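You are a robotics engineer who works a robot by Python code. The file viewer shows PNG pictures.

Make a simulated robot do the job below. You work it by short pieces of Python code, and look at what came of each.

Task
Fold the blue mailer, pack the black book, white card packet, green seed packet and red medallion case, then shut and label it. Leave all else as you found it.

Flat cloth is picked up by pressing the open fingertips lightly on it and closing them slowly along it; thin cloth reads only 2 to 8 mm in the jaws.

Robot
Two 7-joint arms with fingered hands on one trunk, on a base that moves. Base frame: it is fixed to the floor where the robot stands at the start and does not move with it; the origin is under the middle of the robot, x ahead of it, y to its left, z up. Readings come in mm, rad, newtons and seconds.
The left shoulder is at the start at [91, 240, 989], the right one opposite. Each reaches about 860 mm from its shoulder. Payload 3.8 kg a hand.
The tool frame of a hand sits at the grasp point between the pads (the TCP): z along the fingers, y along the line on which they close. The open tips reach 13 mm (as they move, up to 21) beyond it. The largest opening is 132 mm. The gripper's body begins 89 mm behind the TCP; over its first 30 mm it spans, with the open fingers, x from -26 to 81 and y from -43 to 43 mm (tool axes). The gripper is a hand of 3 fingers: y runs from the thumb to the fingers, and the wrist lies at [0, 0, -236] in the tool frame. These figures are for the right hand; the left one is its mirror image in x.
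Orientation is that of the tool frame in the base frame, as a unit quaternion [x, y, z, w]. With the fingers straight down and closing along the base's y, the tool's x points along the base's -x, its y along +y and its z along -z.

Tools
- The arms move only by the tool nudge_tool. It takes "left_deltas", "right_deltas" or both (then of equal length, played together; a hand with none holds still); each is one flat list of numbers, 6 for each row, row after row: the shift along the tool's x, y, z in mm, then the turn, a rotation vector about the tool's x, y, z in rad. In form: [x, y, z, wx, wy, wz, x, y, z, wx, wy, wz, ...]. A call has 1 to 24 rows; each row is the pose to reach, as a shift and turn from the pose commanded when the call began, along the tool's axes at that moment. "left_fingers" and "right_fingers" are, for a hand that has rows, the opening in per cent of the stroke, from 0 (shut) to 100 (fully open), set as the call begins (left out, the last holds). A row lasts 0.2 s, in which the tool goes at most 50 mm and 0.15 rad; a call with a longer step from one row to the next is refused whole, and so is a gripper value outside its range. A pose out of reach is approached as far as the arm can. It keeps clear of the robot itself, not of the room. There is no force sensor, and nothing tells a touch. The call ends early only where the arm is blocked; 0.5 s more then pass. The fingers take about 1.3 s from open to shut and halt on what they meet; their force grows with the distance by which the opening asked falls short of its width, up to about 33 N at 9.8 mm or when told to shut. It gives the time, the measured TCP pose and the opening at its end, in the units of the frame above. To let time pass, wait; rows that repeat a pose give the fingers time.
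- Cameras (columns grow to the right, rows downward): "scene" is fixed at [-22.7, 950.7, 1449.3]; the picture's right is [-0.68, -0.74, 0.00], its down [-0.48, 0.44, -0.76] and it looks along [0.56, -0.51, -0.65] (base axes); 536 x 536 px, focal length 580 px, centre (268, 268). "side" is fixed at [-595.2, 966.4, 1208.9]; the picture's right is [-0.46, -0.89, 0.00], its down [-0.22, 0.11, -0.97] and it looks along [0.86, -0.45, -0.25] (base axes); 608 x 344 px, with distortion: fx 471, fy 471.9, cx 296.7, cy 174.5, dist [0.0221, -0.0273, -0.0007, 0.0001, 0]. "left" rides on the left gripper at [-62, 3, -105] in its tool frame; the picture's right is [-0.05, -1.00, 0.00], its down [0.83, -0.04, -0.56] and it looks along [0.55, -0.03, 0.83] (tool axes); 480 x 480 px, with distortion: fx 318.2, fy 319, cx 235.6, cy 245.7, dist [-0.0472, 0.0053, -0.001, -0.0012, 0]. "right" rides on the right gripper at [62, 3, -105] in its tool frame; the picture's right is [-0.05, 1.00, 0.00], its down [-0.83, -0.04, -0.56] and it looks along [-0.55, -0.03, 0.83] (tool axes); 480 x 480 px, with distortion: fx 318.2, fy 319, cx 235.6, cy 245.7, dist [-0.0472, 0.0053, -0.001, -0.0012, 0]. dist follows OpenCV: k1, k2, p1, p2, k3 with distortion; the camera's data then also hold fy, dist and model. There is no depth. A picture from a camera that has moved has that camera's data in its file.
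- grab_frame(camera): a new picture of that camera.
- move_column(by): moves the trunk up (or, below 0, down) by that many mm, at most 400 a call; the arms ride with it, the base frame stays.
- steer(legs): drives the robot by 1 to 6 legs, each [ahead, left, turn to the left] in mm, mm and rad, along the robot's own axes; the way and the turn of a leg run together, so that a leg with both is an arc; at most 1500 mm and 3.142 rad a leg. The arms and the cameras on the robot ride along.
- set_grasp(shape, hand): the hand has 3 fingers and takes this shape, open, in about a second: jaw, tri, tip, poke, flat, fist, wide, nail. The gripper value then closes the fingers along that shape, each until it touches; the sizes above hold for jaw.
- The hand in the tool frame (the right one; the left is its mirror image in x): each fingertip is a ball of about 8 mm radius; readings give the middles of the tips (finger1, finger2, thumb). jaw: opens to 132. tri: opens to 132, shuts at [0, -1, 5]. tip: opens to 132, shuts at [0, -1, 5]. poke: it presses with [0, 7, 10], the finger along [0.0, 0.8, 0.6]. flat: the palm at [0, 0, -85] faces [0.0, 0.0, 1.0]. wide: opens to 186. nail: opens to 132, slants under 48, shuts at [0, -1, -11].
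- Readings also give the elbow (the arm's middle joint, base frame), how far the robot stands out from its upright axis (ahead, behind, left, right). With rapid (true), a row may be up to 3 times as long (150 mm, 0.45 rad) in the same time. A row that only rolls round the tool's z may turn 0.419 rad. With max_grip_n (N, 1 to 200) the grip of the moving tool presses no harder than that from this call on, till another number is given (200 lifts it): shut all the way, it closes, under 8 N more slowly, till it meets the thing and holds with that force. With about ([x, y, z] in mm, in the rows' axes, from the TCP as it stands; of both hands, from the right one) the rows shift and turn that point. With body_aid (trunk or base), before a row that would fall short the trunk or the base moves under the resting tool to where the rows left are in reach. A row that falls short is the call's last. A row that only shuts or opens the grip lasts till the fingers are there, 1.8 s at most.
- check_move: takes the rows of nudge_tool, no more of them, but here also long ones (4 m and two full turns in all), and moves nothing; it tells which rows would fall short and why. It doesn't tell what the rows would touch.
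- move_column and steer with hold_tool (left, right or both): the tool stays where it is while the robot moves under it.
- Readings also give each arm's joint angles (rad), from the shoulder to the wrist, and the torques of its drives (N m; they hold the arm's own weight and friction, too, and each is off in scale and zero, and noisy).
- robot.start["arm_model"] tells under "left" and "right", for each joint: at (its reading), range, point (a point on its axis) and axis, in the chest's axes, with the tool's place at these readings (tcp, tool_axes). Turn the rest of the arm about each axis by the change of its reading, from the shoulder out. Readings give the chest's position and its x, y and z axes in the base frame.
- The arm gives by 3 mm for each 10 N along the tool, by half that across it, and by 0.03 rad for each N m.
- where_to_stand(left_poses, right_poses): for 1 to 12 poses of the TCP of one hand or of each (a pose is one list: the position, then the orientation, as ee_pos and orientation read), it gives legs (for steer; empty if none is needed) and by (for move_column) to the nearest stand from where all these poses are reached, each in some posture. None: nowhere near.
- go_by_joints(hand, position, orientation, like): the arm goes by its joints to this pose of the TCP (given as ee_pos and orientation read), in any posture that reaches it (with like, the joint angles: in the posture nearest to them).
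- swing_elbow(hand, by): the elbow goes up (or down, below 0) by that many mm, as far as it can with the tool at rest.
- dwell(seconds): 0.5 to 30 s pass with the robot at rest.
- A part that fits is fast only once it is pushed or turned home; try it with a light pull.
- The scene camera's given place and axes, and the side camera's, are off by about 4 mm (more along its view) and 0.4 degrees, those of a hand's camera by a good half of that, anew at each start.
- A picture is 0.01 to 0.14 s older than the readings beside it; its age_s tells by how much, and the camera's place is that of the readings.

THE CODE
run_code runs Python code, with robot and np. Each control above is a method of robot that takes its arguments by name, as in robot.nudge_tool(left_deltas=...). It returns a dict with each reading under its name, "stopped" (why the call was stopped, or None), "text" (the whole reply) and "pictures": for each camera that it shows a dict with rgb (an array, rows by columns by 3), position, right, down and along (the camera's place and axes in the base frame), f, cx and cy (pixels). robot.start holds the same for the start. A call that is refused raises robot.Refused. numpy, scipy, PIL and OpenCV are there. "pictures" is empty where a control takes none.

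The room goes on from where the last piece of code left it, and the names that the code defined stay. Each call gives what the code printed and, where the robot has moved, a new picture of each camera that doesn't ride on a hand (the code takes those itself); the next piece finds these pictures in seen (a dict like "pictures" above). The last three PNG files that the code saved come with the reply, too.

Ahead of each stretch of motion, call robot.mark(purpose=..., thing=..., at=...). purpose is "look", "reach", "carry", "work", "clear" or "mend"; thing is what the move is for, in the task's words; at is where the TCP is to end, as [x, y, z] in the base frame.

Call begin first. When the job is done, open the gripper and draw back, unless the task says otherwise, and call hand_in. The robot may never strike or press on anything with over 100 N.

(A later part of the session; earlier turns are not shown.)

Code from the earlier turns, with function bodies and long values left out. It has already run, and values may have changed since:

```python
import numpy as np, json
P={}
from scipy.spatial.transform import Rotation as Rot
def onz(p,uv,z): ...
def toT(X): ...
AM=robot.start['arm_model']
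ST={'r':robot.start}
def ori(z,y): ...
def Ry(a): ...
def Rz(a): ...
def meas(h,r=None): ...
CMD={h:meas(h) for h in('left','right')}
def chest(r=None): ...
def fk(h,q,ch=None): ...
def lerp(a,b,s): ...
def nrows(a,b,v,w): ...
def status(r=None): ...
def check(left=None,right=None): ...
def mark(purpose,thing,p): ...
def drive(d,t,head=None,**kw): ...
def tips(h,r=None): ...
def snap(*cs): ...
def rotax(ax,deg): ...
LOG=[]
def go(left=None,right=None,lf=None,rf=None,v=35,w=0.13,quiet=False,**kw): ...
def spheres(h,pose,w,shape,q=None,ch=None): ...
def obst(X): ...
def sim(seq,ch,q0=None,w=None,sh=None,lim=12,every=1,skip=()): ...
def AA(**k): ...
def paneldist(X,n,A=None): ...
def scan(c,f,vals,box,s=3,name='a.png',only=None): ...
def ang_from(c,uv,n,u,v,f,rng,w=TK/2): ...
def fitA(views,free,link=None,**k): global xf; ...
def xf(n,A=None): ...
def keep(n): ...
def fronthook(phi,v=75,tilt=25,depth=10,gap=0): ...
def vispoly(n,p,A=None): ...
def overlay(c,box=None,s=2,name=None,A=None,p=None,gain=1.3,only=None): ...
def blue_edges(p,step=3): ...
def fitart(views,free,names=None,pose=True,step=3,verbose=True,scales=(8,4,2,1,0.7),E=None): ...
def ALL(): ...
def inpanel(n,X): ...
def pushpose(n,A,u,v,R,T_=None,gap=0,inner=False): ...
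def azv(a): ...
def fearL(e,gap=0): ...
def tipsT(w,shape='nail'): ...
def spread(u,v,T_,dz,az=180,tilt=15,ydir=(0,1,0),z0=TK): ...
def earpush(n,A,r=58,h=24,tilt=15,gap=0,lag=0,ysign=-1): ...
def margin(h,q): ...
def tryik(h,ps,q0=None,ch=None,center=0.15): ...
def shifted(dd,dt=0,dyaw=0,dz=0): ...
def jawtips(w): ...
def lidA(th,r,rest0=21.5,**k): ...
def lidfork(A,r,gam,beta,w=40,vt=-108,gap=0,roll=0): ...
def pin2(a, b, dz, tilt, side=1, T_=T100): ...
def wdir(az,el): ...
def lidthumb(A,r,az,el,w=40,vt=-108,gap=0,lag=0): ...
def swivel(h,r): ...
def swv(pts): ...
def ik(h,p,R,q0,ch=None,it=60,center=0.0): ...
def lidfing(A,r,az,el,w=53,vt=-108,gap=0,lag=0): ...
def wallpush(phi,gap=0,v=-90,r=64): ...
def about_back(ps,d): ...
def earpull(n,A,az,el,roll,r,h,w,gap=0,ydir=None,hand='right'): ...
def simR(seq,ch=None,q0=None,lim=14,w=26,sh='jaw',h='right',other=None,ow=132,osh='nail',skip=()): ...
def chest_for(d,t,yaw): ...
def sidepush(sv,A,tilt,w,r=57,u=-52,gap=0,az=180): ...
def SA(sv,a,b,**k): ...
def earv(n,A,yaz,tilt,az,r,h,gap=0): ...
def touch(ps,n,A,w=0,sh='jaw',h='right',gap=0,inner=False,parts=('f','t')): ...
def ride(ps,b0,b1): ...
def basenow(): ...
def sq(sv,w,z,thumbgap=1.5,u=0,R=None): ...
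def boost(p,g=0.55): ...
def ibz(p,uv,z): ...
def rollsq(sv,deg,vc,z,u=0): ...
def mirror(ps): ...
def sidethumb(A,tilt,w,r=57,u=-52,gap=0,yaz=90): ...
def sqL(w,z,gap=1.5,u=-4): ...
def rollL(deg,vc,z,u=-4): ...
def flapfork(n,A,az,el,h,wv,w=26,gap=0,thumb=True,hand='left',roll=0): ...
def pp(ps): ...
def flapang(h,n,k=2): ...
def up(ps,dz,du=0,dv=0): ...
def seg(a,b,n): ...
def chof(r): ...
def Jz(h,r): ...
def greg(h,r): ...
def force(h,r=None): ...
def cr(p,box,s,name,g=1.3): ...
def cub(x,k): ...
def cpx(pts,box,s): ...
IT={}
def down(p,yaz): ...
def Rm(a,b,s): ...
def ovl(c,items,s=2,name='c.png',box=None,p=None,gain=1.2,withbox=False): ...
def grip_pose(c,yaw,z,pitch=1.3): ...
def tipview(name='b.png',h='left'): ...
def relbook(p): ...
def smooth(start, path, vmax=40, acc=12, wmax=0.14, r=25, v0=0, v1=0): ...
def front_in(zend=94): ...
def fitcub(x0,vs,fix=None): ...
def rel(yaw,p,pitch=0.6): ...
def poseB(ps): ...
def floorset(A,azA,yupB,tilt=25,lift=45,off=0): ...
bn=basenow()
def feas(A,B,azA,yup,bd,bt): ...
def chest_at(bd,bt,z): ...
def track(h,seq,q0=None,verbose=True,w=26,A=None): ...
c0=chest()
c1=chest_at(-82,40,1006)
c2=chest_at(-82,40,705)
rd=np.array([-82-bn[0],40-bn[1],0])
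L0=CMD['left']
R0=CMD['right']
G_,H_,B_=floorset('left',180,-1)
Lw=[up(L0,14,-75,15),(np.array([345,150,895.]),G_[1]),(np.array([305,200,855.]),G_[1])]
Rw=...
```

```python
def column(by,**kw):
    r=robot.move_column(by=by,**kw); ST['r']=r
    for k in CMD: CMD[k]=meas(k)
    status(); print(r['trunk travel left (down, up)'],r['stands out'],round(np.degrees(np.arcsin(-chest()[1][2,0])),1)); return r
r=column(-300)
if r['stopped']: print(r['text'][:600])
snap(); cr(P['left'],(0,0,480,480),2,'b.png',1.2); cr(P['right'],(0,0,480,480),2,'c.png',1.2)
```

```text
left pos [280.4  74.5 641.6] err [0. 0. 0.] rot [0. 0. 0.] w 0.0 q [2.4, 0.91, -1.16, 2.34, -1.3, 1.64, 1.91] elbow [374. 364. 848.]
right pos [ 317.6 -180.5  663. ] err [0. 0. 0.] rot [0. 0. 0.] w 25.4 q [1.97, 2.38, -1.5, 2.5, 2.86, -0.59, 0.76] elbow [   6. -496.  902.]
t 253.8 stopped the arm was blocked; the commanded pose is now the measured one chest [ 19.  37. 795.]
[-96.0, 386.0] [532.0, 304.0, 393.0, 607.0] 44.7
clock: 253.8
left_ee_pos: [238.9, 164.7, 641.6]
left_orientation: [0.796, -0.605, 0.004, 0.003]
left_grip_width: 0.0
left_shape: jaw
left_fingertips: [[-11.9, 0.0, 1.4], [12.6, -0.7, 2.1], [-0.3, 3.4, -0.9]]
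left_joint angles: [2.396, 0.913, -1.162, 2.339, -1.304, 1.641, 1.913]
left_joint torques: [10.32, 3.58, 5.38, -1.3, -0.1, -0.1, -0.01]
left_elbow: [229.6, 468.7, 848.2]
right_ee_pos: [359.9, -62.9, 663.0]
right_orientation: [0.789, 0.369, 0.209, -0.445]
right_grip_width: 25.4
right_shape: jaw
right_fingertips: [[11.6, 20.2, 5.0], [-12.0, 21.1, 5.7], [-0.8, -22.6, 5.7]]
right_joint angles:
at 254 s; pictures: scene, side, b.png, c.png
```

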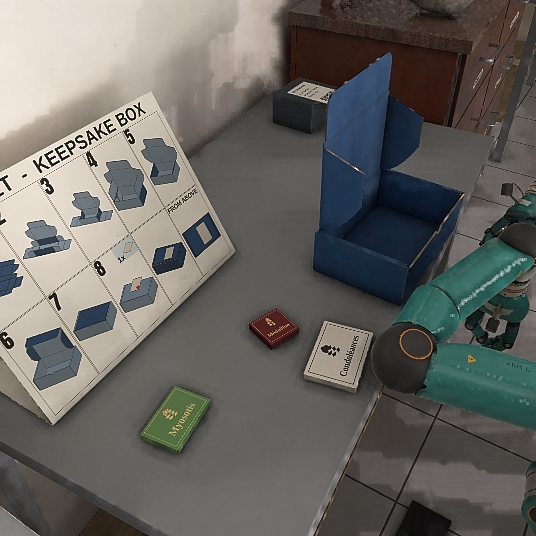

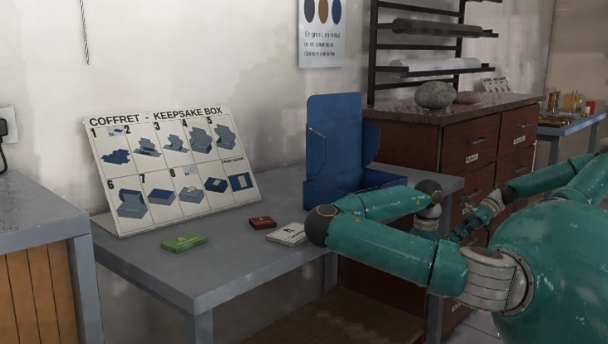

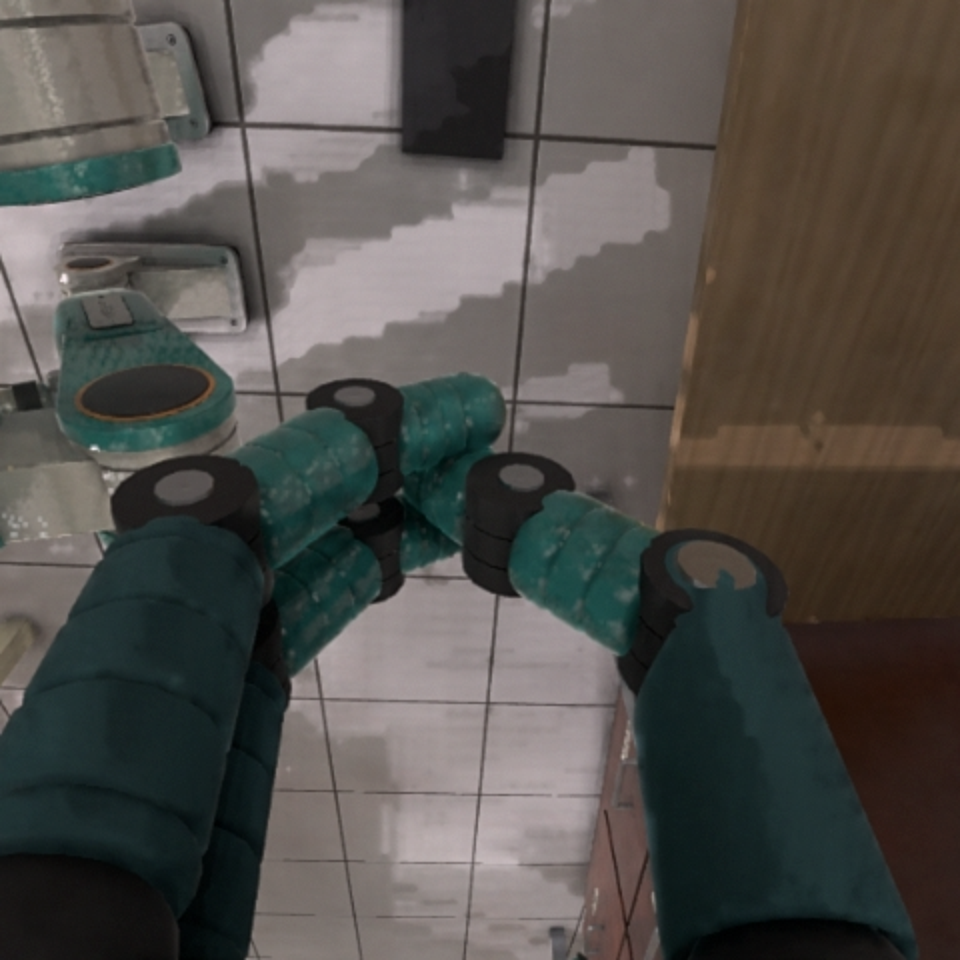

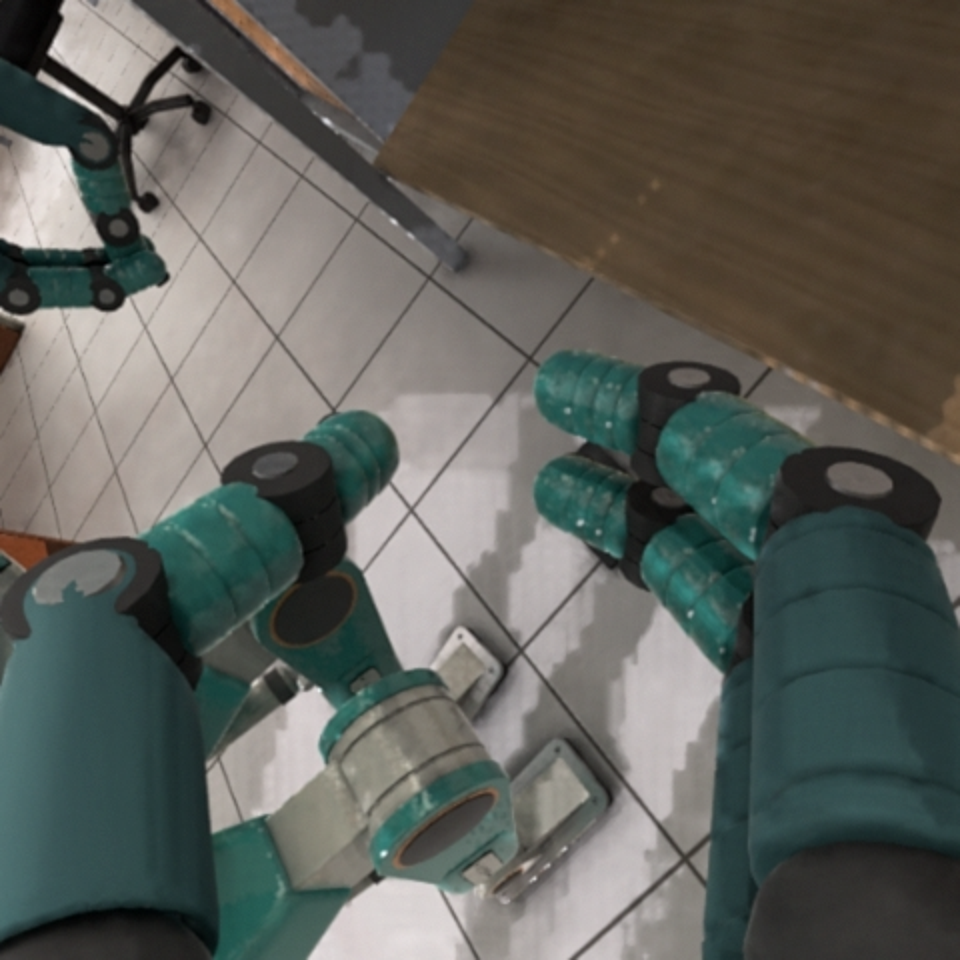

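```python
print(ST['r']['text'][600:1800])
ovl('scene',[IT[k] for k in('white','green','red')],3,'a.png',(120,130,536,480),withbox=True)
def ikm(h,p,R,q0,ch,it=12):
    q=np.array(q0,float); lo,hi=np.array(AM[h]['range']).T
    for k in range(it):
        P_,R_,pts,ax=fk(h,q,ch); e=np.r_[(p-P_)/300,Rot.from_matrix(R@R_.T).as_rotvec()]; J=np.r_[np.cross(ax,P_-pts).T/300,ax.T]
        s=(q-(lo+hi)/2)/((hi-lo)/2); w=1/(1+20*np.abs(s)**8)
        q=np.clip(q+(w[:,None]*J.T)@np.linalg.solve(J@(w[:,None]*J.T)+1e-4*np.eye(6),e),lo+.01,hi-.01)
        if np.linalg.norm(e)<2e-4: break
    return q,np.linalg.norm(e[:3])*300,np.linalg.norm(e[3:])
def trackm(h,path,ch=None,q0=None,start=None,w=26,every=2):
    ch=ch or chest(); q=np.array(ST['r'][h+'_joint angles']) if q0 is None else q0; pv=start or meas(h); i=0
    for p in path:
        n=nrows(pv,p,40,.15)
        for k in range(n):
            ps=lerp(pv,p,(k+1)/n); q,e,er=ikm(h,*ps,q,ch); i+=1
            if i%every==0 or k==n-1:
                S_=spheres(h,ps,w,'jaw',q,ch); o=obst(S_[0]); print(ps[0].round(),'E%.0f/%.2f'%(e,er) if e>1 or er>.01 else 'ok','m%.2f j%d'%margin(h,q),q.round(1).tolist(),'elb',fk(h,q,ch)[2][3].round(),'tab %.0f'%((o['table']-S_[1]).min()))
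        pv=p
    return q
print(fk('left',np.array(ST['r']['left_joint angles']))[2][[1,3,5]].round())
Rl=CMD['left'][1]
trackm('left',[(np.array([290,170,630.]),Rl),(np.array([320,290,560.]),Rl),(np.array([310,290,420.]),Rl),(np.array([280,170,250.]),Rl)],every=1)
```

```text
[1.97, 2.382, -1.503, 2.501, 2.862, -0.586, 0.761]
right_joint torques: [0.24, 1.39, 5.23, -1.04, 0.5, 0.2, 0.2]
right_elbow: [173.3, -465.0, 902.2]
trunk travel left (down, up): [-96.0, 386.0]
robot x, y, heading: [-93.7, 6.7, 0.339]
stands out: [532.0, 304.0, 393.0, 607.0]
chest position: [5.6, 41.5, 795.5]
chest axes: [[0.6707, 0.2367, -0.703], [-0.3324, 0.9431, 0.0004], [0.6631, 0.2335, 0.7112]]
stopped: the arm was blocked; the commanded pose is now the measured one
[[ 68. 269. 796.]
 [374. 361. 848.]
 [281.  79. 879.]]
[284. 106. 638.] ok m0.11 j4 [2.4, 1.0, -1.1, 2.4, -1.3, 1.6, 1.9] elb [362. 396. 844.] tab 0
[287. 138. 634.] ok m0.06 j4 [2.3, 1.1, -1.1, 2.5, -1.3, 1.6, 1.8] elb [344. 433. 842.] tab 12
[290. 170. 630.] ok m0.01 j4 [2.3, 1.3, -1.1, 2.5, -1.3, 1.6, 1.7] elb [319. 469. 840.] tab 32
[298. 200. 612.] E5/0.02 m0.01 j4 [2.2, 1.4, -1.1, 2.5, -1.3, 1.6, 1.6] elb [293. 501. 827.] tab 52
[305. 230. 595.] E7/0.02 m0.01 j4 [2.0, 1.5, -1.0, 2.5, -1.4, 1.6, 1.5] elb [263. 528. 815.] tab 50
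[312. 260. 578.] E3/0.01 m0.01 j4 [1.8, 1.6, -0.9, 2.5, -1.4, 1.6, 1.3] elb [230. 550. 812.] tab 38
[320. 290. 560.] ok m0.03 j4 [1.7, 1.7, -0.9, 2.5, -1.5, 1.5, 1.2] elb [199. 565. 822.] tab 30
[318. 290. 525.] ok m0.02 j4 [1.6, 1.7, -0.9, 2.5, -1.6, 1.4, 1.2] elb [203. 565. 807.] tab 32
[315. 290. 490.] ok m0.04 j4 [1.6, 1.6, -1.0, 2.5, -1.7, 1.4, 1.2] elb [207. 564. 789.] tab 41
[312. 290. 455.] ok m0.06 j4 [1.5, 1.6, -1.0, 2.4, -1.9, 1.3, 1.2] elb [210. 562. 770.] tab 61
[310. 290. 420.] ok m0.11 j4 [1.4, 1.5, -1.1, 2.4, -2.0, 1.3, 1.2] elb [212. 559. 749.] tab 87
[305. 270. 392.] ok m0.14 j4 [1.4, 1.4, -1.1, 2.4, -2.1, 1.3, 1.3] elb [225. 547. 717.] tab 113
[300. 250. 363.] ok m0.18 j4 [1.4, 1.3, -1.2, 2.3, -2.2, 1.3, 1.4] elb [235. 531. 686.] tab 123
[295. 230. 335.] ok m0.24 j4 [1.4, 1.2, -1.2, 2.3, -2.3, 1.3, 1.4] elb [241. 514. 657.] tab 131
[290. 210. 307.] ok m0.32 j4 [1.4, 1.1, -1.3, 2.2, -2.3, 1.3, 1.4] elb [246. 495. 630.] tab 143
[285. 190. 278.] ok m0.40 j4 [1.3, 1.0, -1.3, 2.1, -2.4, 1.3, 1.4] elb [248. 475. 607.] tab 158
[280. 170. 250.] ok m0.43 j5 [1.3, 0.9, -1.4, 2.0, -2.4, 1.3, 1.5] elb [249. 453. 585.] tab 173
at 254 s; pictures: a.png
```

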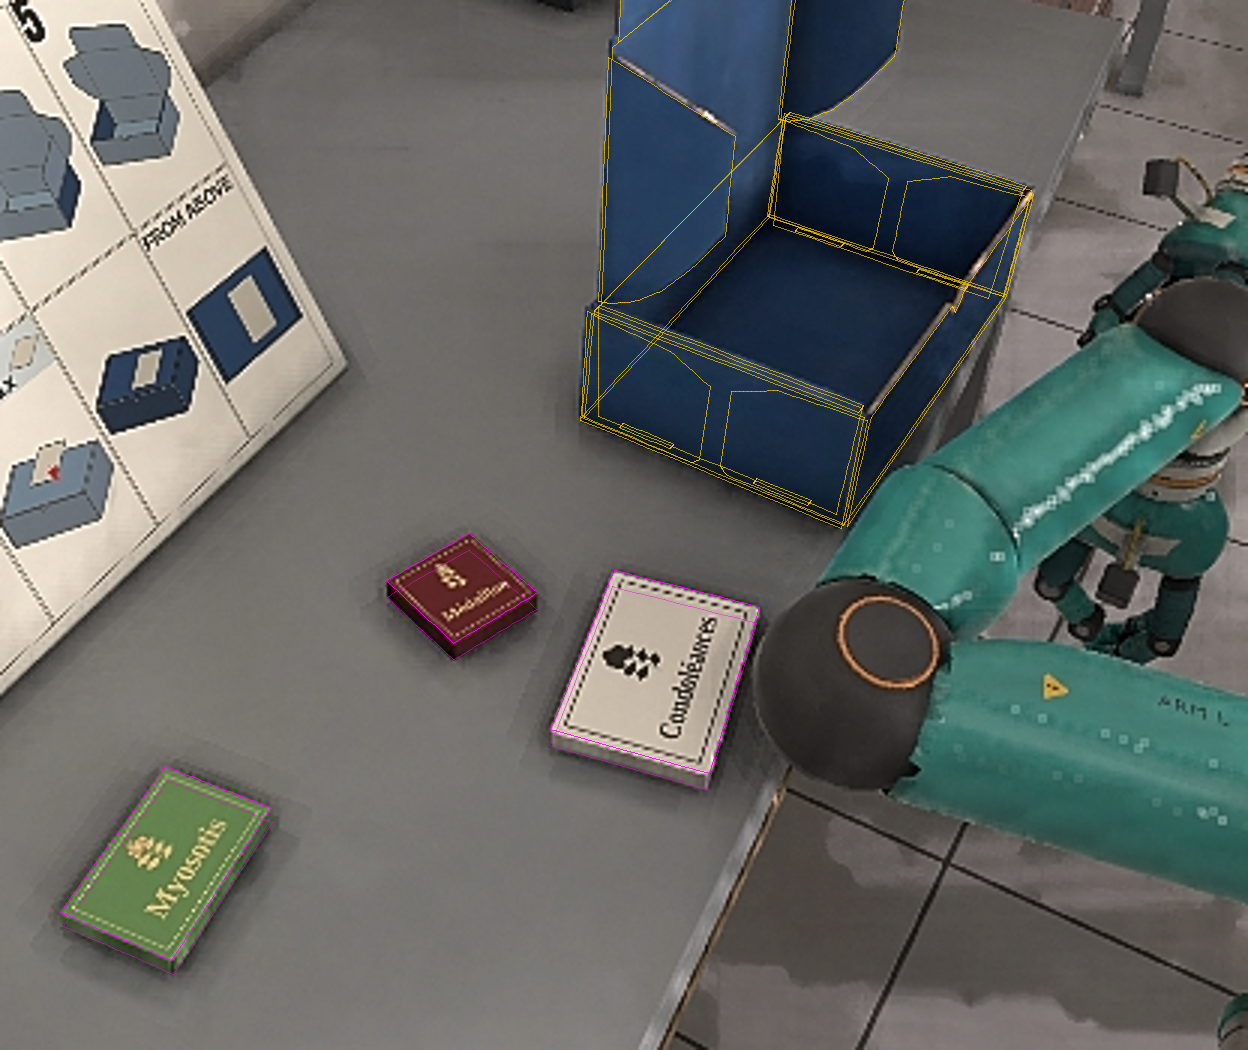

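```python
r=drive(-166,42)
if not r['stopped']:
    r=column(-94)
snap(); cr(P['left'],(0,0,480,480),2,'b.png',1.3)
```

```text
robot at [-168.2   41.5    0. ] 0.3 [532.0, 304.0, 394.0, 607.0]
left pos [203.   81.4 642.1] err [0. 0. 0.] rot [0. 0. 0.] w 0.0 q [2.4, 0.91, -1.16, 2.34, -1.3, 1.64, 1.91] elbow [295. 368. 848.]
right pos [ 241.5 -172.7  664.4] err [0. 0. 0.] rot [0. 0. 0.] w 25.4 q [1.97, 2.38, -1.5, 2.5, 2.86, -0.59, 0.76] elbow [ -71. -491.  902.]
t 255.1 stopped None chest [-60.  41. 796.]
left pos [202.7  81.6 549.7] err [0. 0. 0.] rot [0. 0. 0.] w 0.0 q [2.24, 0.79, -0.96, 2.4, -1.36, 1.85, 2.06] elbow [327. 343. 697.]
right pos [ 253.6 -174.7  572.4] err [0. 0. 0.] rot [0. 0. 0.] w 25.4 q [2.0, 2.41, -1.51, 2.51, 2.85, -0.6, 0.77] elbow [ -56. -489.  818.]
t 256.9 stopped None chest [-37.  40. 713.]
[-3.0, 478.0] [562.0, 294.0, 374.0, 605.0] 47.7
at 257 s; pictures: scene, side, b.png
```

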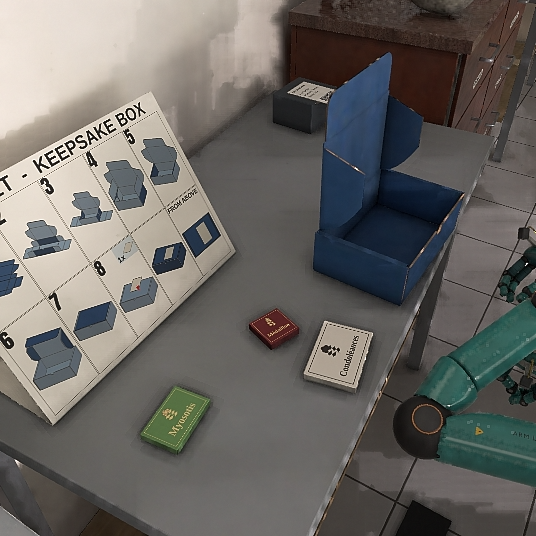

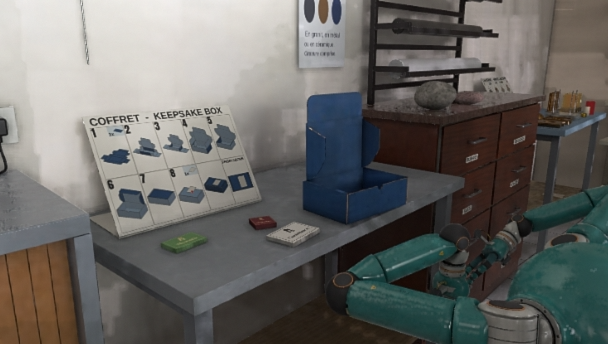

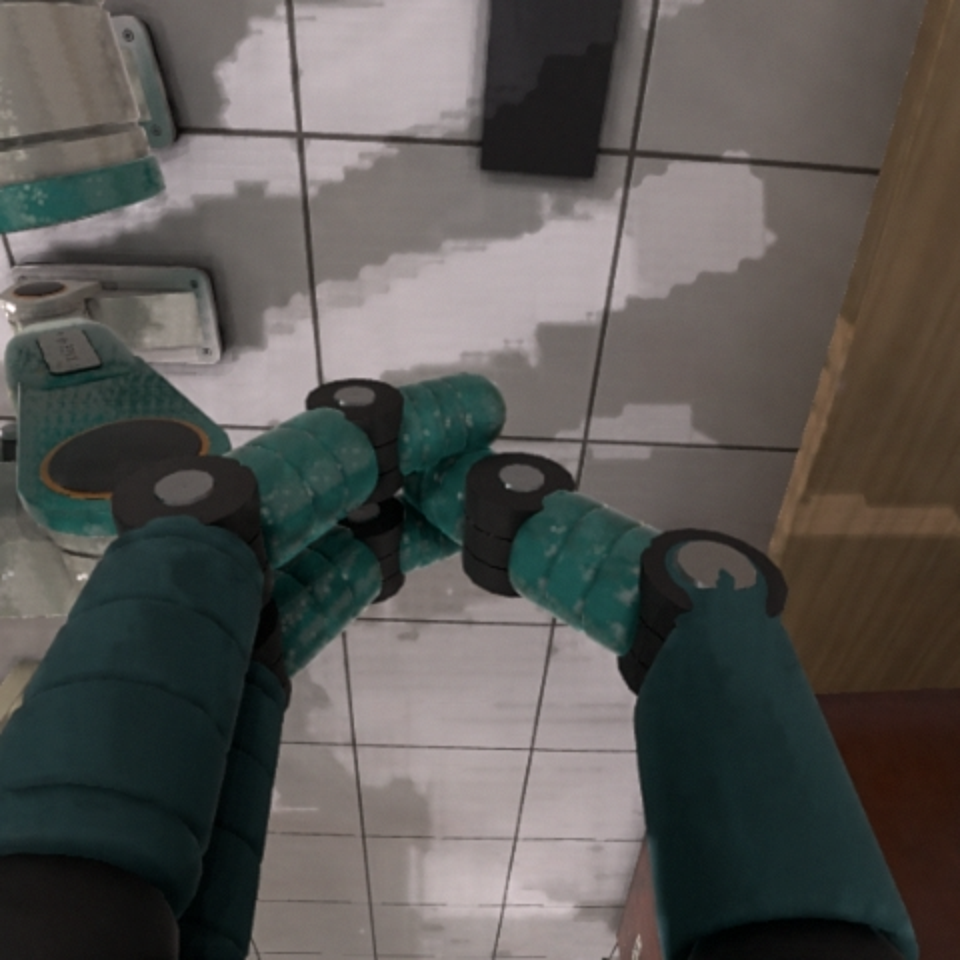

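```python
print(toT(onz(P['left'],np.array([(482,169),(594,177),(489,0),(621,0)])/2-.5,11.6)).round(1))
G_,H_,B_=floorset('left',180,-1)
Lp=[(np.array([262,150,440.]),G_[1]),up(G_,200),G_,H_]
ql=trackm('left',Lp,w=116,every=4)
r=check(left=Lp)
for yup in(-1,1):
    G_,H_,B_=floorset('left',180,yup); R0=CMD['right']
    Rp=[(np.array([290,-120,400.]),lerp(R0,B_,.5)[1]),(B_[0]+[0,-70,90],B_[1]),B_]
    print(yup); trackm('right',Rp,w=50,every=5); r=check(right=Rp)
```

```text
[[216.4  69.4  11.6]
 [319.7  61.4  11.6]
 [223.5 195.8  11.6]
 [331.4 194.9  11.6]]
[262. 150. 440.] ok m0.13 j4 [1.8, 1.0, -0.9, 2.4, -1.7, 1.8, 1.6] elb [270. 442. 611.] tab 112
[271. 142. 289.] ok m0.31 j6 [1.4, 0.9, -1.0, 2.2, -2.2, 1.7, 1.4] elb [212. 435. 506.] tab 218
[276. 138. 213.] ok m0.44 j6 [1.3, 0.8, -1.0, 2.0, -2.4, 1.6, 1.3] elb [185. 423. 471.] tab 285
[276. 138. 133.] ok m0.39 j5 [1.3, 0.7, -1.1, 1.7, -2.5, 1.4, 1.2] elb [167. 406. 448.] tab 315
[276. 138.  13.] ok m0.34 j5 [1.2, 0.5, -1.2, 1.2, -2.5, 1.1, 1.0] elb [152. 353. 418.] tab 329
[276. 138.  28.] ok m0.40 j5 [1.2, 0.6, -1.0, 1.3, -2.5, 1.0, 0.9] elb [131. 382. 417.] tab 338
[276. 138.  58.] ok m0.66 j5 [1.0, 0.6, -0.7, 1.4, -2.2, 0.9, 0.5] elb [ 83. 413. 410.] tab 354
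every row is in reach
left fingertips at the last pose, as now bent (base frame): [[210.0, 233.0, 49.0], [216.0, 212.0, 60.0], [209.0, 223.0, 56.0]]
-1
[ 290. -120.  400.] ok m0.01 j5 [1.1, 1.7, -0.9, 2.2, 2.9, -0.3, 0.8] elb [ 100. -507.  695.] tab 225
[277. -26. 233.] ok m0.04 j5 [1.2, 1.2, -1.3, 1.8, 2.8, -0.3, 0.8] elb [ 146. -438.  530.] tab 285
[272.  12. 166.] ok m0.04 j5 [1.2, 0.9, -1.3, 1.5, 2.8, -0.4, 0.8] elb [ 142. -387.  471.] tab 320
[272.  82.  76.] ok m0.04 j5 [1.2, 0.5, -1.2, 0.9, 2.8, -0.6, 0.7] elb [ 135. -275.  409.] tab 337
right hand would fall short: row 1, 2, 3 (row 1: joint 3, 5 at its end (1 is at the shoulder); short by 53.0 mm and 0.105 rad; another posture of the arm reaches the last pose; with body_aid the robot looks for a place from which the rows are in reach)
right fingertips at the last pose, as now bent (base frame): [[240.0, 170.0, 55.0], [217.0, 163.0, 55.0], [224.0, 184.0, 94.0]]
1
[ 274. -144.  477.] ok m0.01 j5 [2.6, 2.1, -2.4, 2.4, 2.9, -0.4, -0.2] elb [  27. -514.  748.] tab 203
[ 290. -120.  400.] ok m0.03 j5 [0.7, 1.6, -0.5, 2.2, 2.8, -0.4, -0.8] elb [  67. -514.  658.] tab 258
[ 288. -105.  374.] ok m0.04 j5 [0.8, 1.6, -0.7, 2.1, 2.8, -0.4, -1.0] elb [  79. -507.  634.] tab 272
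[278. -32. 244.] ok m0.11 j5 [1.1, 1.2, -1.1, 1.8, 2.8, -0.4, -1.8] elb [ 122. -445.  522.] tab 309
[272.  12. 166.] ok m0.15 j5 [1.1, 0.9, -1.2, 1.5, 2.7, -0.4, -2.2] elb [ 134. -387.  466.] tab 326
[272.  59. 106.] ok m0.16 j5 [1.2, 0.7, -1.2, 1.1, 2.7, -0.5, -2.3] elb [ 130. -319.  422.] tab 337
[272.  82.  76.] ok m0.16 j5 [1.2, 0.5, -1.2, 0.9, 2.7, -0.6, -2.4] elb [ 127. -274.  405.] tab 340
right hand would fall short: row 1, 2, 3 (row 1: joint 3, 5 at its end (1 is at the shoulder); short by 74.0 mm and 0.471 rad; another posture of the arm reaches the last pose; with body_aid the robot looks for a place from which the rows are in reach)
right fingertips at the last pose, as now bent (base frame): [[212.0, 180.0, 94.0], [235.0, 186.0, 94.0], [229.0, 166.0, 55.0]]
at 257 s; pictures: scene, side
```

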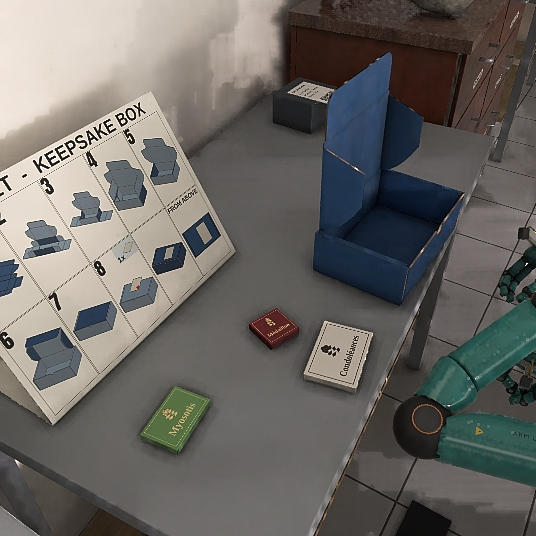

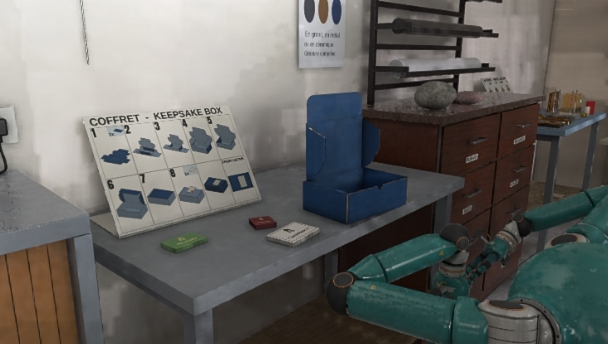

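```python
BK=np.array([274.0,139.5,-4.0])
def floorset(tilt=28,lift=50,yaw=0,off=0,depth=20,extra=0,shift=(0,0)):
    e_u=azv(BK[2]); c=np.array([BK[0],BK[1],0.])
    G_=grip_pose(BK[:2],BK[2],13,0.6); Rt=Rz(yaw)@rotax(e_u,-tilt)
    H_=(G_[0]+[shift[0],shift[1],lift],Rt@G_[1]); ctr=H_[0]+Rt@[0,0,-7.3]
    zB=Rt@azv(BK[2]+90); eB=Rt@e_u; pinch=ctr-zB*(74.5-depth)+eB*off
    RBm=rotax(eB,-extra)@ori(zB,Rt@[0,0,-1])
    return G_,H_,(pinch-RBm[:,2]*4.7,RBm)
import io,contextlib
R0=CMD['right']
for tilt,yaw in((28,0),(38,0),(28,-20),(35,-20),(28,20),(45,0)):
    G_,H_,B_=floorset(tilt,55,yaw)
    Rp=[(np.array([300,-150,430.]),ori([.25,.35,-.9],[.6,-.8,0])),(np.array([290,-60,230.]),ori([.15,.5,-.85],[.2,-1,0])),(B_[0]-B_[1][:,2]*70,B_[1]),B_]
    with contextlib.redirect_stdout(io.StringIO()): q=trackm('right',Rp,w=50); q2=trackm('left',[(np.array([262,150,440.]),G_[1]),up(G_,200),G_,H_])
    with contextlib.redirect_stdout(io.StringIO()): r=check(right=Rp)
    print(tilt,yaw,q.round(1),q2.round(1),r['text'][:200].split('\n')[0])
```

```text
28 0 [-1.1  2.6  0.8  1.7  1.5  0.7  2.6] [ 0.9  0.6 -0.6  1.4 -2.1  0.9  0.4] right hand would fall short: row 1 (row 1: joint 1, 4 at its end (1 is at the shoulder); short by 113.0 mm and 0.471 rad; another posture of the arm reaches the last pose; with body_aid the robot look
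38 0 [-1.1  2.6  0.9  1.6  1.8  0.5  2.4] [ 0.9  0.6 -0.5  1.3 -1.9  1.   0.1] right hand would fall short: row 1 (row 1: joint 1, 4 at its end (1 is at the shoulder); short by 113.0 mm and 0.471 rad; another posture of the arm reaches the last pose; with body_aid the robot look
28 -20 [-1.1  2.6  0.4  2.1  1.8  2.   2. ] [ 1.   0.6 -0.6  1.3 -2.1  1.1  0. ] right hand would fall short: row 1 (row 1: joint 1, 4 at its end (1 is at the shoulder); short by 113.0 mm and 0.471 rad; another posture of the arm reaches the last pose; with body_aid the robot look
35 -20 [-1.1  2.4  0.5  2.5  2.1  1.2  2.5] [ 1.   0.5 -0.5  1.2 -2.   1.2 -0.2] right hand would fall short: row 1 (row 1: joint 1, 4 at its end (1 is at the shoulder); short by 113.0 mm and 0.471 rad; another posture of the arm reaches the last pose; with body_aid the robot look
28 20 [ 1.5  0.4 -1.5  0.6  2.8 -0.9  0.8] [ 0.9  0.7 -0.8  1.5 -2.3  0.7  1. ] right hand would fall short: row 1 (row 1: joint 1, 4 at its end (1 is at the shoulder); short by 113.0 mm and 0.471 rad; another posture of the arm reaches the last pose; with body_aid the robot look
45 0 [-1.1  2.6  1.   1.7  2.2  0.3  2. ] [ 0.9  0.5 -0.4  1.2 -1.8  1.  -0.1] right hand would fall short: row 1 (row 1: joint 1, 4 at its end (1 is at the shoulder); short by 113.0 mm and 0.471 rad; another posture of the arm reaches the last pose; with body_aid the robot look
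at 257 s; pictures: scene, side
```

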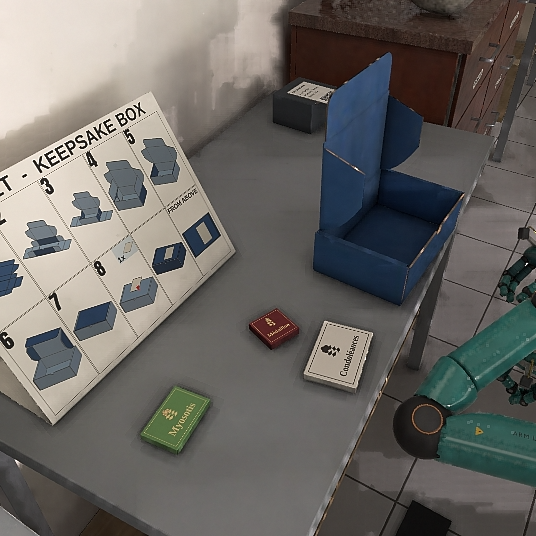

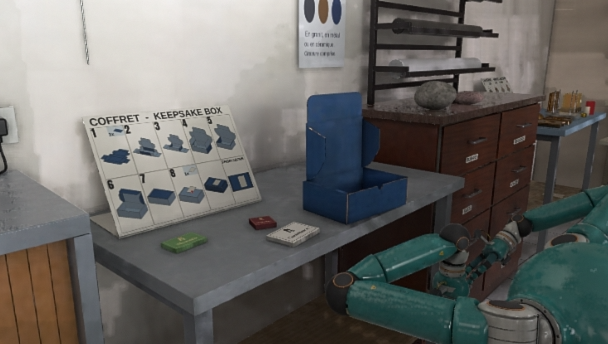

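```python
rng=np.random.default_rng(0)
def sols(h,ps,ch=None,n=60):
    ch=ch or chest(); lo,hi=np.array(AM[h]['range']).T; out=[]
    for i in range(n):
        q,e,er=ikm(h,*ps,lo+(hi-lo)*(.15+.7*rng.random(7)),ch,it=25)
        if e<.5 and er<.005: out.append(q)
    return out
for tilt in(28,38):
    G_,H_,B_=floorset(tilt,55,0); print(tilt,B_[0].round())
    S=sols('right',B_,n=150); S.sort(key=lambda q:(q[5]>0,q[2]))
    last=None
    for q in S:
        if last is None or abs(q-last).max()>.25: print(q.round(2),'m%.2f j%d'%margin('right',q),fk('right',q)[2][3].round()); last=q
```

```text
28 [270.  84.  89.]
[ 1.77  0.39 -2.55  1.08 -1.59 -0.84 -0.15] m0.02 j3 [ 255. -194.  491.]
[ 1.58  0.57 -2.03  1.09 -2.16 -0.56 -0.02] m0.54 j3 [ 224. -257.  466.]
[ 1.46  0.61 -1.79  1.09 -2.53 -0.46  0.17] m0.34 j5 [ 201. -277.  452.]
[ 1.38  0.62 -1.62  1.09 -2.82 -0.42  0.36] m0.04 j5 [ 184. -286.  442.]
[ 1.2   0.59 -1.25  1.09  2.7  -0.43  0.85] m0.16 j5 [ 139. -294.  417.]
[ 0.95  0.4  -0.61  1.08  1.79 -0.72  1.26] m0.80 j2 [  63. -264.  382.]
[ 0.87  0.22 -0.27  1.08  1.45 -0.93  1.27] m0.62 j2 [  31. -223.  371.]
[ 0.88 -0.12  0.34  1.08  0.93 -1.26  1.12] m0.29 j2 [  13. -135.  376.]
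[ 0.94 -0.23  0.6   1.08  0.73 -1.37  1.02] m0.17 j2 [  21. -101.  385.]
[ 1.03 -0.33  0.87  1.09  0.54 -1.45  0.92] m0.07 j2 [ 36. -74. 397.]
[ 1.69 -0.32  2.31  1.09 -0.4  -1.49  0.3 ] m0.08 j2 [165. -31. 470.]
[ 1.78  0.38 -2.56  1.08  1.56  0.85  2.99] m0.01 j3 [ 256. -193.  491.]
[ 1.48  0.61 -1.81  1.09  0.66  0.47 -2.99] m0.01 j7 [ 204. -275.  453.]
[ 1.4   0.62 -1.67  1.09  0.4   0.43 -2.84] m0.16 j7 [ 189. -284.  444.]
[ 1.26  0.61 -1.37  1.09 -0.19  0.41 -2.45] m0.55 j7 [ 155. -294.  425.]
[ 1.19  0.59 -1.23  1.09 -0.48  0.44 -2.27] m0.73 j7 [ 137. -294.  416.]
[ 1.07  0.53 -0.96  1.09 -0.91  0.53 -2.03] m0.93 j2 [ 105. -288.  400.]
[ 0.96  0.41 -0.65  1.08 -1.31  0.7  -1.89] m0.81 j2 [  67. -267.  384.]
[ 0.85  0.12 -0.1   1.08 -1.85  1.03 -1.89] m0.52 j2 [  20. -199.  369.]
[ 1.02 -0.31  0.82  1.09 -2.57  1.44 -2.21] m0.09 j2 [ 33. -77. 395.]
[ 1.14 -0.39  1.12  1.09 -2.77  1.5  -2.33] m0.01 j2 [ 54. -53. 409.]
[ 1.63 -0.36  2.15  1.09  2.85  1.52 -2.78] m0.01 j5 [149. -27. 462.]
[ 1.73 -0.29  2.4   1.08  2.67  1.47 -2.89] m0.11 j7 [175. -35. 474.]
38 [270.  88.  99.]
[ 1.92  0.39 -2.56  1.3  -1.35 -0.65 -0.34] m0.01 j3 [ 283. -182.  530.]
[ 1.6   0.65 -1.89  1.31 -2.04 -0.2  -0.2 ] m0.67 j3 [ 234. -277.  482.]
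[ 1.54  0.66 -1.79  1.31 -2.32 -0.15  0.  ] m0.55 j5 [ 223. -286.  474.]
[ 1.5   0.67 -1.72  1.31 -2.61 -0.12  0.25] m0.25 j5 [ 214. -291.  468.]
[ 1.43  0.68 -1.59  1.31  2.85 -0.11  0.98] m0.01 j5 [ 198. -299.  457.]
[ 1.39  0.68 -1.54  1.31  2.55 -0.12  1.24] m0.31 j5 [ 190. -301.  452.]
[ 1.36  0.68 -1.47  1.31  2.3  -0.15  1.45] m0.57 j5 [ 182. -304.  447.]
[ 1.13  0.61 -1.07  1.31  1.64 -0.39  1.82] m1.01 j2 [ 124. -305.  414.]
[ 0.91  0.39 -0.58  1.3   1.28 -0.73  1.75] m0.79 j2 [  51. -266.  380.]
[ 0.82  0.16 -0.23  1.29  1.04 -0.97  1.6 ] m0.56 j2 [  10. -211.  369.]
[ 0.83 -0.2   0.29  1.29  0.66 -1.27  1.32] m0.20 j2 [  -8. -111.  381.]
[ 0.9  -0.34  0.55  1.3   0.49 -1.36  1.17] m0.06 j2 [  0. -72. 395.]
[ 1.89 -0.39  2.49  1.3  -0.51 -1.35  0.25] m0.01 j2 [180.   6. 514.]
[ 1.92  0.39 -2.56  1.3   1.79  0.65  2.8 ] m0.01 j3 [ 283. -182.  530.]
[ 1.81  0.52 -2.3   1.3   1.6   0.46  2.76] m0.25 j7 [ 271. -226.  514.]
[ 1.58  0.65 -1.87  1.31  1.04  0.19  2.98] m0.03 j7 [ 231. -279.  480.]
[ 1.52  0.67 -1.75  1.31  0.64  0.13 -2.99] m0.01 j7 [ 217. -289.  470.]
[ 1.48  0.68 -1.68  1.31  0.27  0.11 -2.66] m0.34 j7 [ 209. -294.  464.]
[ 1.43  0.68 -1.61  1.31 -0.2   0.11 -2.25] m0.76 j7 [ 199. -298.  458.]
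[ 1.39  0.68 -1.54  1.31 -0.59  0.12 -1.91] m1.03 j3 [ 190. -301.  452.]
[ 1.35  0.68 -1.47  1.31 -0.87  0.15 -1.67] m1.08 j2 [ 181. -304.  446.]
[ 1.26  0.66 -1.3   1.31 -1.24  0.24 -1.42] m1.06 j2 [ 158. -307.  433.]
[ 1.11  0.59 -1.03  1.31 -1.54  0.42 -1.32] m1.00 j2 [ 118. -303.  410.]
[ 0.97  0.47 -0.73  1.3  -1.76  0.63 -1.36] m0.87 j2 [  72. -282.  389.]
[ 0.81  0.14 -0.21  1.29 -2.12  0.99 -1.55] m0.55 j2 [   8. -206.  369.]
[ 0.89 -0.33  0.52  1.3  -2.63  1.36 -1.95] m0.07 j2 [ -1. -75. 394.]
[ 1.9  -0.39  2.5   1.3   2.63  1.35 -2.9 ] m0.01 j2 [181.   5. 515.]
at 257 s; pictures: none, as the robot has not moved
```

```python
G_,H_,B_=floorset(30,52,0)
Bw=(B_[0]-B_[1][:,2]*75+[0,0,35],B_[1])
S=sols('right',Bw,n=120); S=[q for q in S if q[5]<0 and q[4]>0]; qB=min(S,key=lambda q:abs(q[2]+.72)); print(qB.round(2),fk('right',qB)[2][3].round(),Bw[0].round())
q0=np.array(ST['r']['right_joint angles'])
for s in np.linspace(0,1,9):
    q=q0+(qB-q0)*s; p,R,pts,_=fk('right',q); S_=spheres('right',(p,R),26,'jaw',q); print(p.round(),pts[3].round(),'max d %.0f'%(S_[0][:,0]+S_[1]).max(),'tab %.0f'%(obst(S_[0])['table']-S_[1]).min())
trackm('right',[(B_[0]-B_[1][:,2]*40,B_[1]),B_],q0=qB,start=Bw,w=50)
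```

```text
[ 0.92  0.78 -0.8   1.54  1.85 -0.55  1.56] [  75. -373.  430.] [266.  20. 161.]
[ 253. -175.  573.] [ -53. -490.  819.] max d 293 tab 132
[ 277. -174.  529.] [  13. -501.  808.] max d 330 tab 133
[ 299. -163.  481.] [  71. -504.  777.] max d 363 tab 127
[ 316. -141.  431.] [ 118. -499.  730.] max d 388 tab 151
[ 325. -113.  378.] [ 147. -487.  671.] max d 403 tab 184
[325. -79. 323.] [ 157. -468.  605.] max d 408 tab 227
[317. -45. 269.] [ 147. -443.  539.] max d 401 tab 279
[297. -11. 215.] [ 118. -411.  479.] max d 381 tab 331
[266.  20. 161.] [  75. -373.  430.] max d 345 tab 354
[268.  50. 108.] ok m0.97 j5 [1.0, 0.6, -0.8, 1.3, 1.9, -0.6, 1.4] elb [  74. -318.  401.] tab 355
[270.  85.  88.] ok m0.87 j2 [1.0, 0.5, -0.8, 1.1, 1.9, -0.6, 1.3] elb [  82. -279.  390.] tab 354
at 257 s; pictures: none, as the robot has not moved
```

```python
for z in(180,220,260,300): print(z,toT(onz(P['left'],np.array([(845,335),(920,50)])/2,z)).round())
Bw=(Bw[0]+[-22,-10,10],Bw[1]); qB=ikm('right',*Bw,qB,chest())[0]
def byjoints(h,ps,like=None):
    pb=poseB(ps); kw={} if like is None else {'like':[float(x) for x in like]}
    r=robot.go_by_joints(hand=h,position=pb[:3],orientation=pb[3:],**kw); ST['r']=r; CMD[h]=ps if not r['stopped'] else meas(h); LOG.append((r,dict(CMD))); status(); return r
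mark('mend','black book',Bw[0])
r=byjoints('right',Bw,qB)
if not r['stopped']:
    mark('mend','black book',G_[0])
    rows=smooth(CMD['left'],[(np.array([258,146,440.]),G_[1]),up(G_,200),up(G_,36)],vmax=48,acc=14)
    go(left=rows,right=[CMD['right']]*len(rows),lf=88,rf=38,v=50,w=.15)
snap(); ovl('left',[np.r_[BK,104,149,11.5,0]],gain=1.6); cr(P['right'],(0,0,480,480),2,'b.png',1.5); print(tips('left').round(1))
```

```text
180 [[499. -30. 180.]
 [493. 158. 180.]]
220 [[474. -15. 220.]
 [468. 157. 220.]]
260 [[449.  -0. 260.]
 [444. 157. 260.]]
300 [[425.  15. 300.]
 [420. 156. 300.]]
left pos [202.2  80.8 548.4] err [-0.5 -0.8 -1.3] rot [0. 0. 0.] w 0.0 q [2.24, 0.79, -0.96, 2.4, -1.36, 1.85, 2.06] elbow [329. 339. 695.]
right pos [243.4   9.5 170.4] err [-0.2 -0.4 -0.4] rot [-0.1 -0.2 -0. ] w 25.4 q [0.87, 0.84, -0.81, 1.64, 1.82, -0.52, 1.6] elbow [  60. -391.  440.]
t 266.2 stopped None chest [-37.  41. 712.]
left pos [273.6 139.3  48.7] err [-0.4 -0.2 -0.3] rot [ 0.  -0.3  0.1] w 115.9 q [1.5, 0.67, -1.56, 1.42, -2.34, 0.98, 1.34] elbow [219. 368. 469.]
right pos [243.4   9.2 170.9] err [-0.2 -0.7  0.1] rot [-0.1 -0.2 -0. ] w 49.9 q [0.87, 0.84, -0.81, 1.64, 1.82, -0.52, 1.6] elbow [  60. -391.  440.]
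t 269.4 stopped None chest [-37.  41. 712.]
[[207.9 154.9  43.5]
 [207.  132.   44.5]
 [340.9 134.7  44.1]]
at 269 s; pictures: scene, side, c.png, b.png
```

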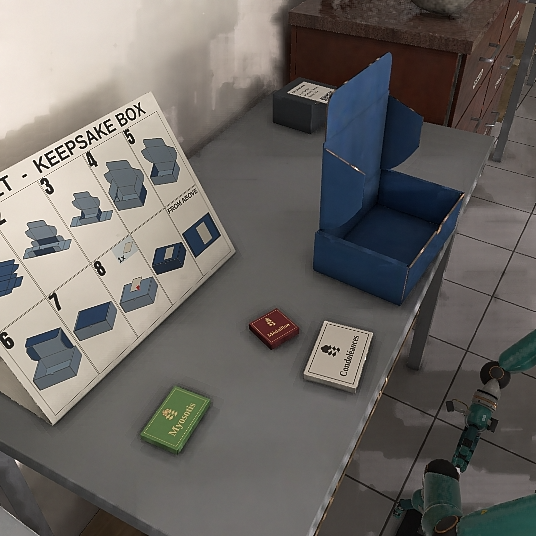

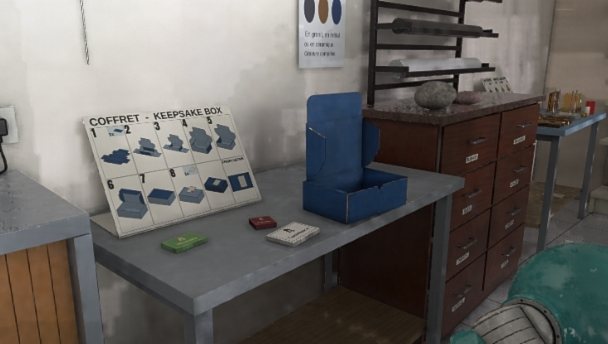

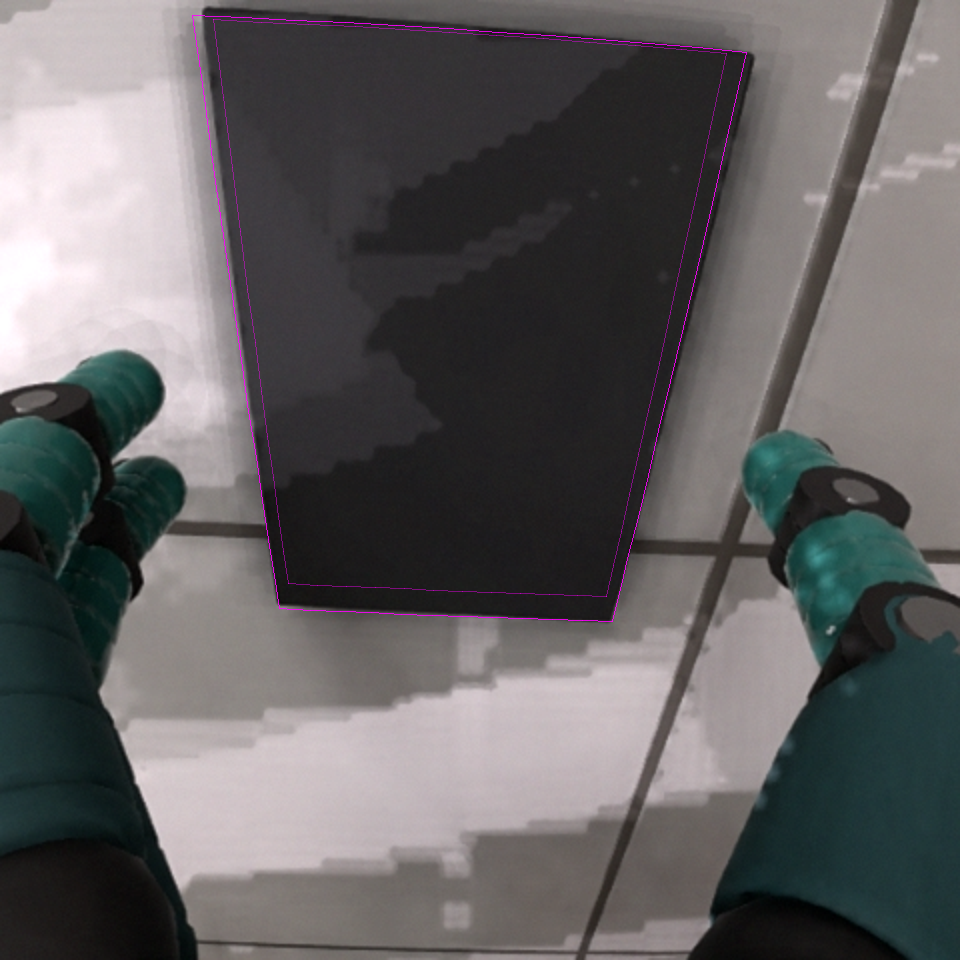

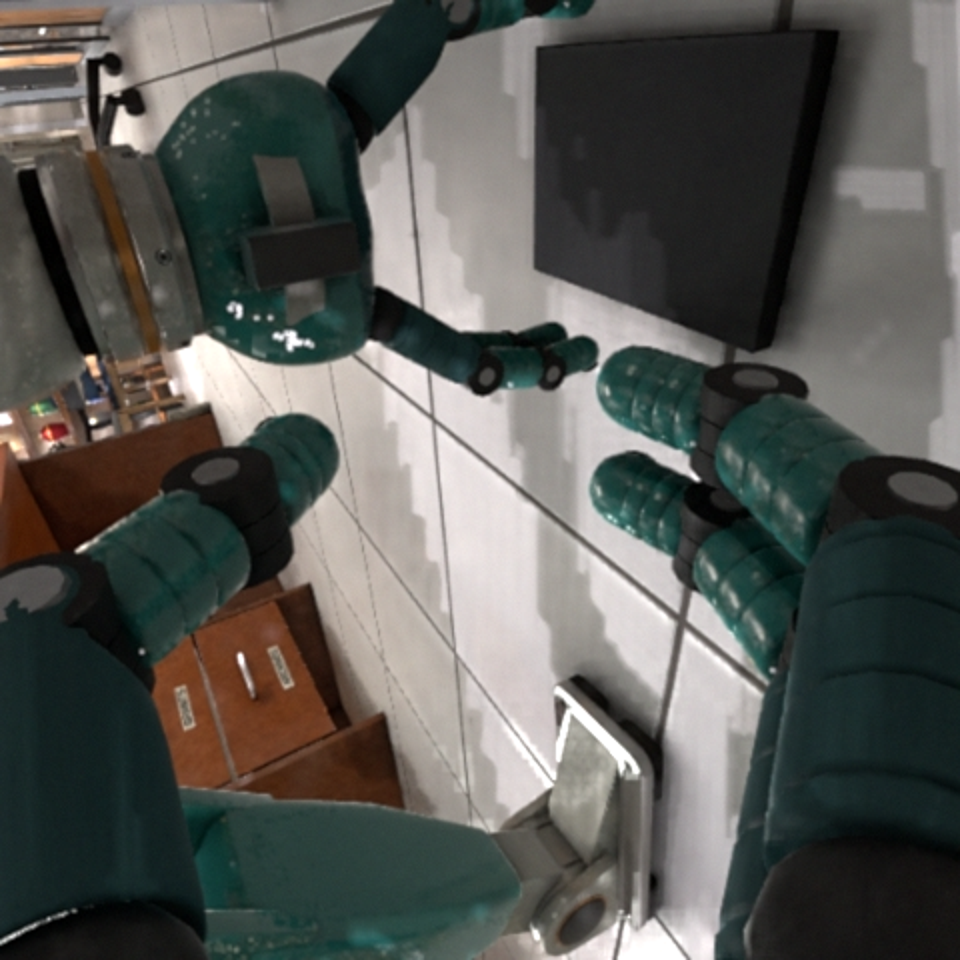

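```python
BK=np.array([275.0,140.0,-4.6]); G_,H_,B_=floorset(30,52,0)
G=(G_[0]+[0.6,0.3,-2.2],G_[1])
go(left=[up(G,18),up(G,6),G],v=[20,13,7],quiet=True)
print(tips('left').round(1))
go(left=[G]*4,lf=0)
print(tips('left').round(1),ST['r']['left_fingertips'])
PL=tipview(); snap(); cr(P['right'],(0,0,480,480),2,'c.png',1.5)
```

```text
[[209.3 155.8   7.4]
 [208.5 132.2   7.5]
 [342.4 134.2   7.4]]
left pos [274.5 138.4  13.2] err [-1.1 -1.9  2.4] rot [ 0.1 -0.2  0.3] w 105.1 q [1.46, 0.58, -1.56, 1.23, -2.33, 0.9, 1.26] elbow [203. 348. 449.]
right pos [243.    9.8 170.7] err [-0.6 -0.1 -0.1] rot [-0.1 -0.2 -0. ] w 49.9 q [0.87, 0.84, -0.81, 1.64, 1.82, -0.52, 1.6] elbow [  60. -391.  440.]
t 271.9 stopped None chest [-37.  41. 712.]
[[214.1 154.5   8.5]
 [214.7 130.8   9.8]
 [341.8 133.4   9.7]] [[-11.6, 61.4, 5.1], [12.0, 59.1, 3.8], [0.0, -67.5, 3.0]]
at 272 s; pictures: scene, side, b.png, c.png
```

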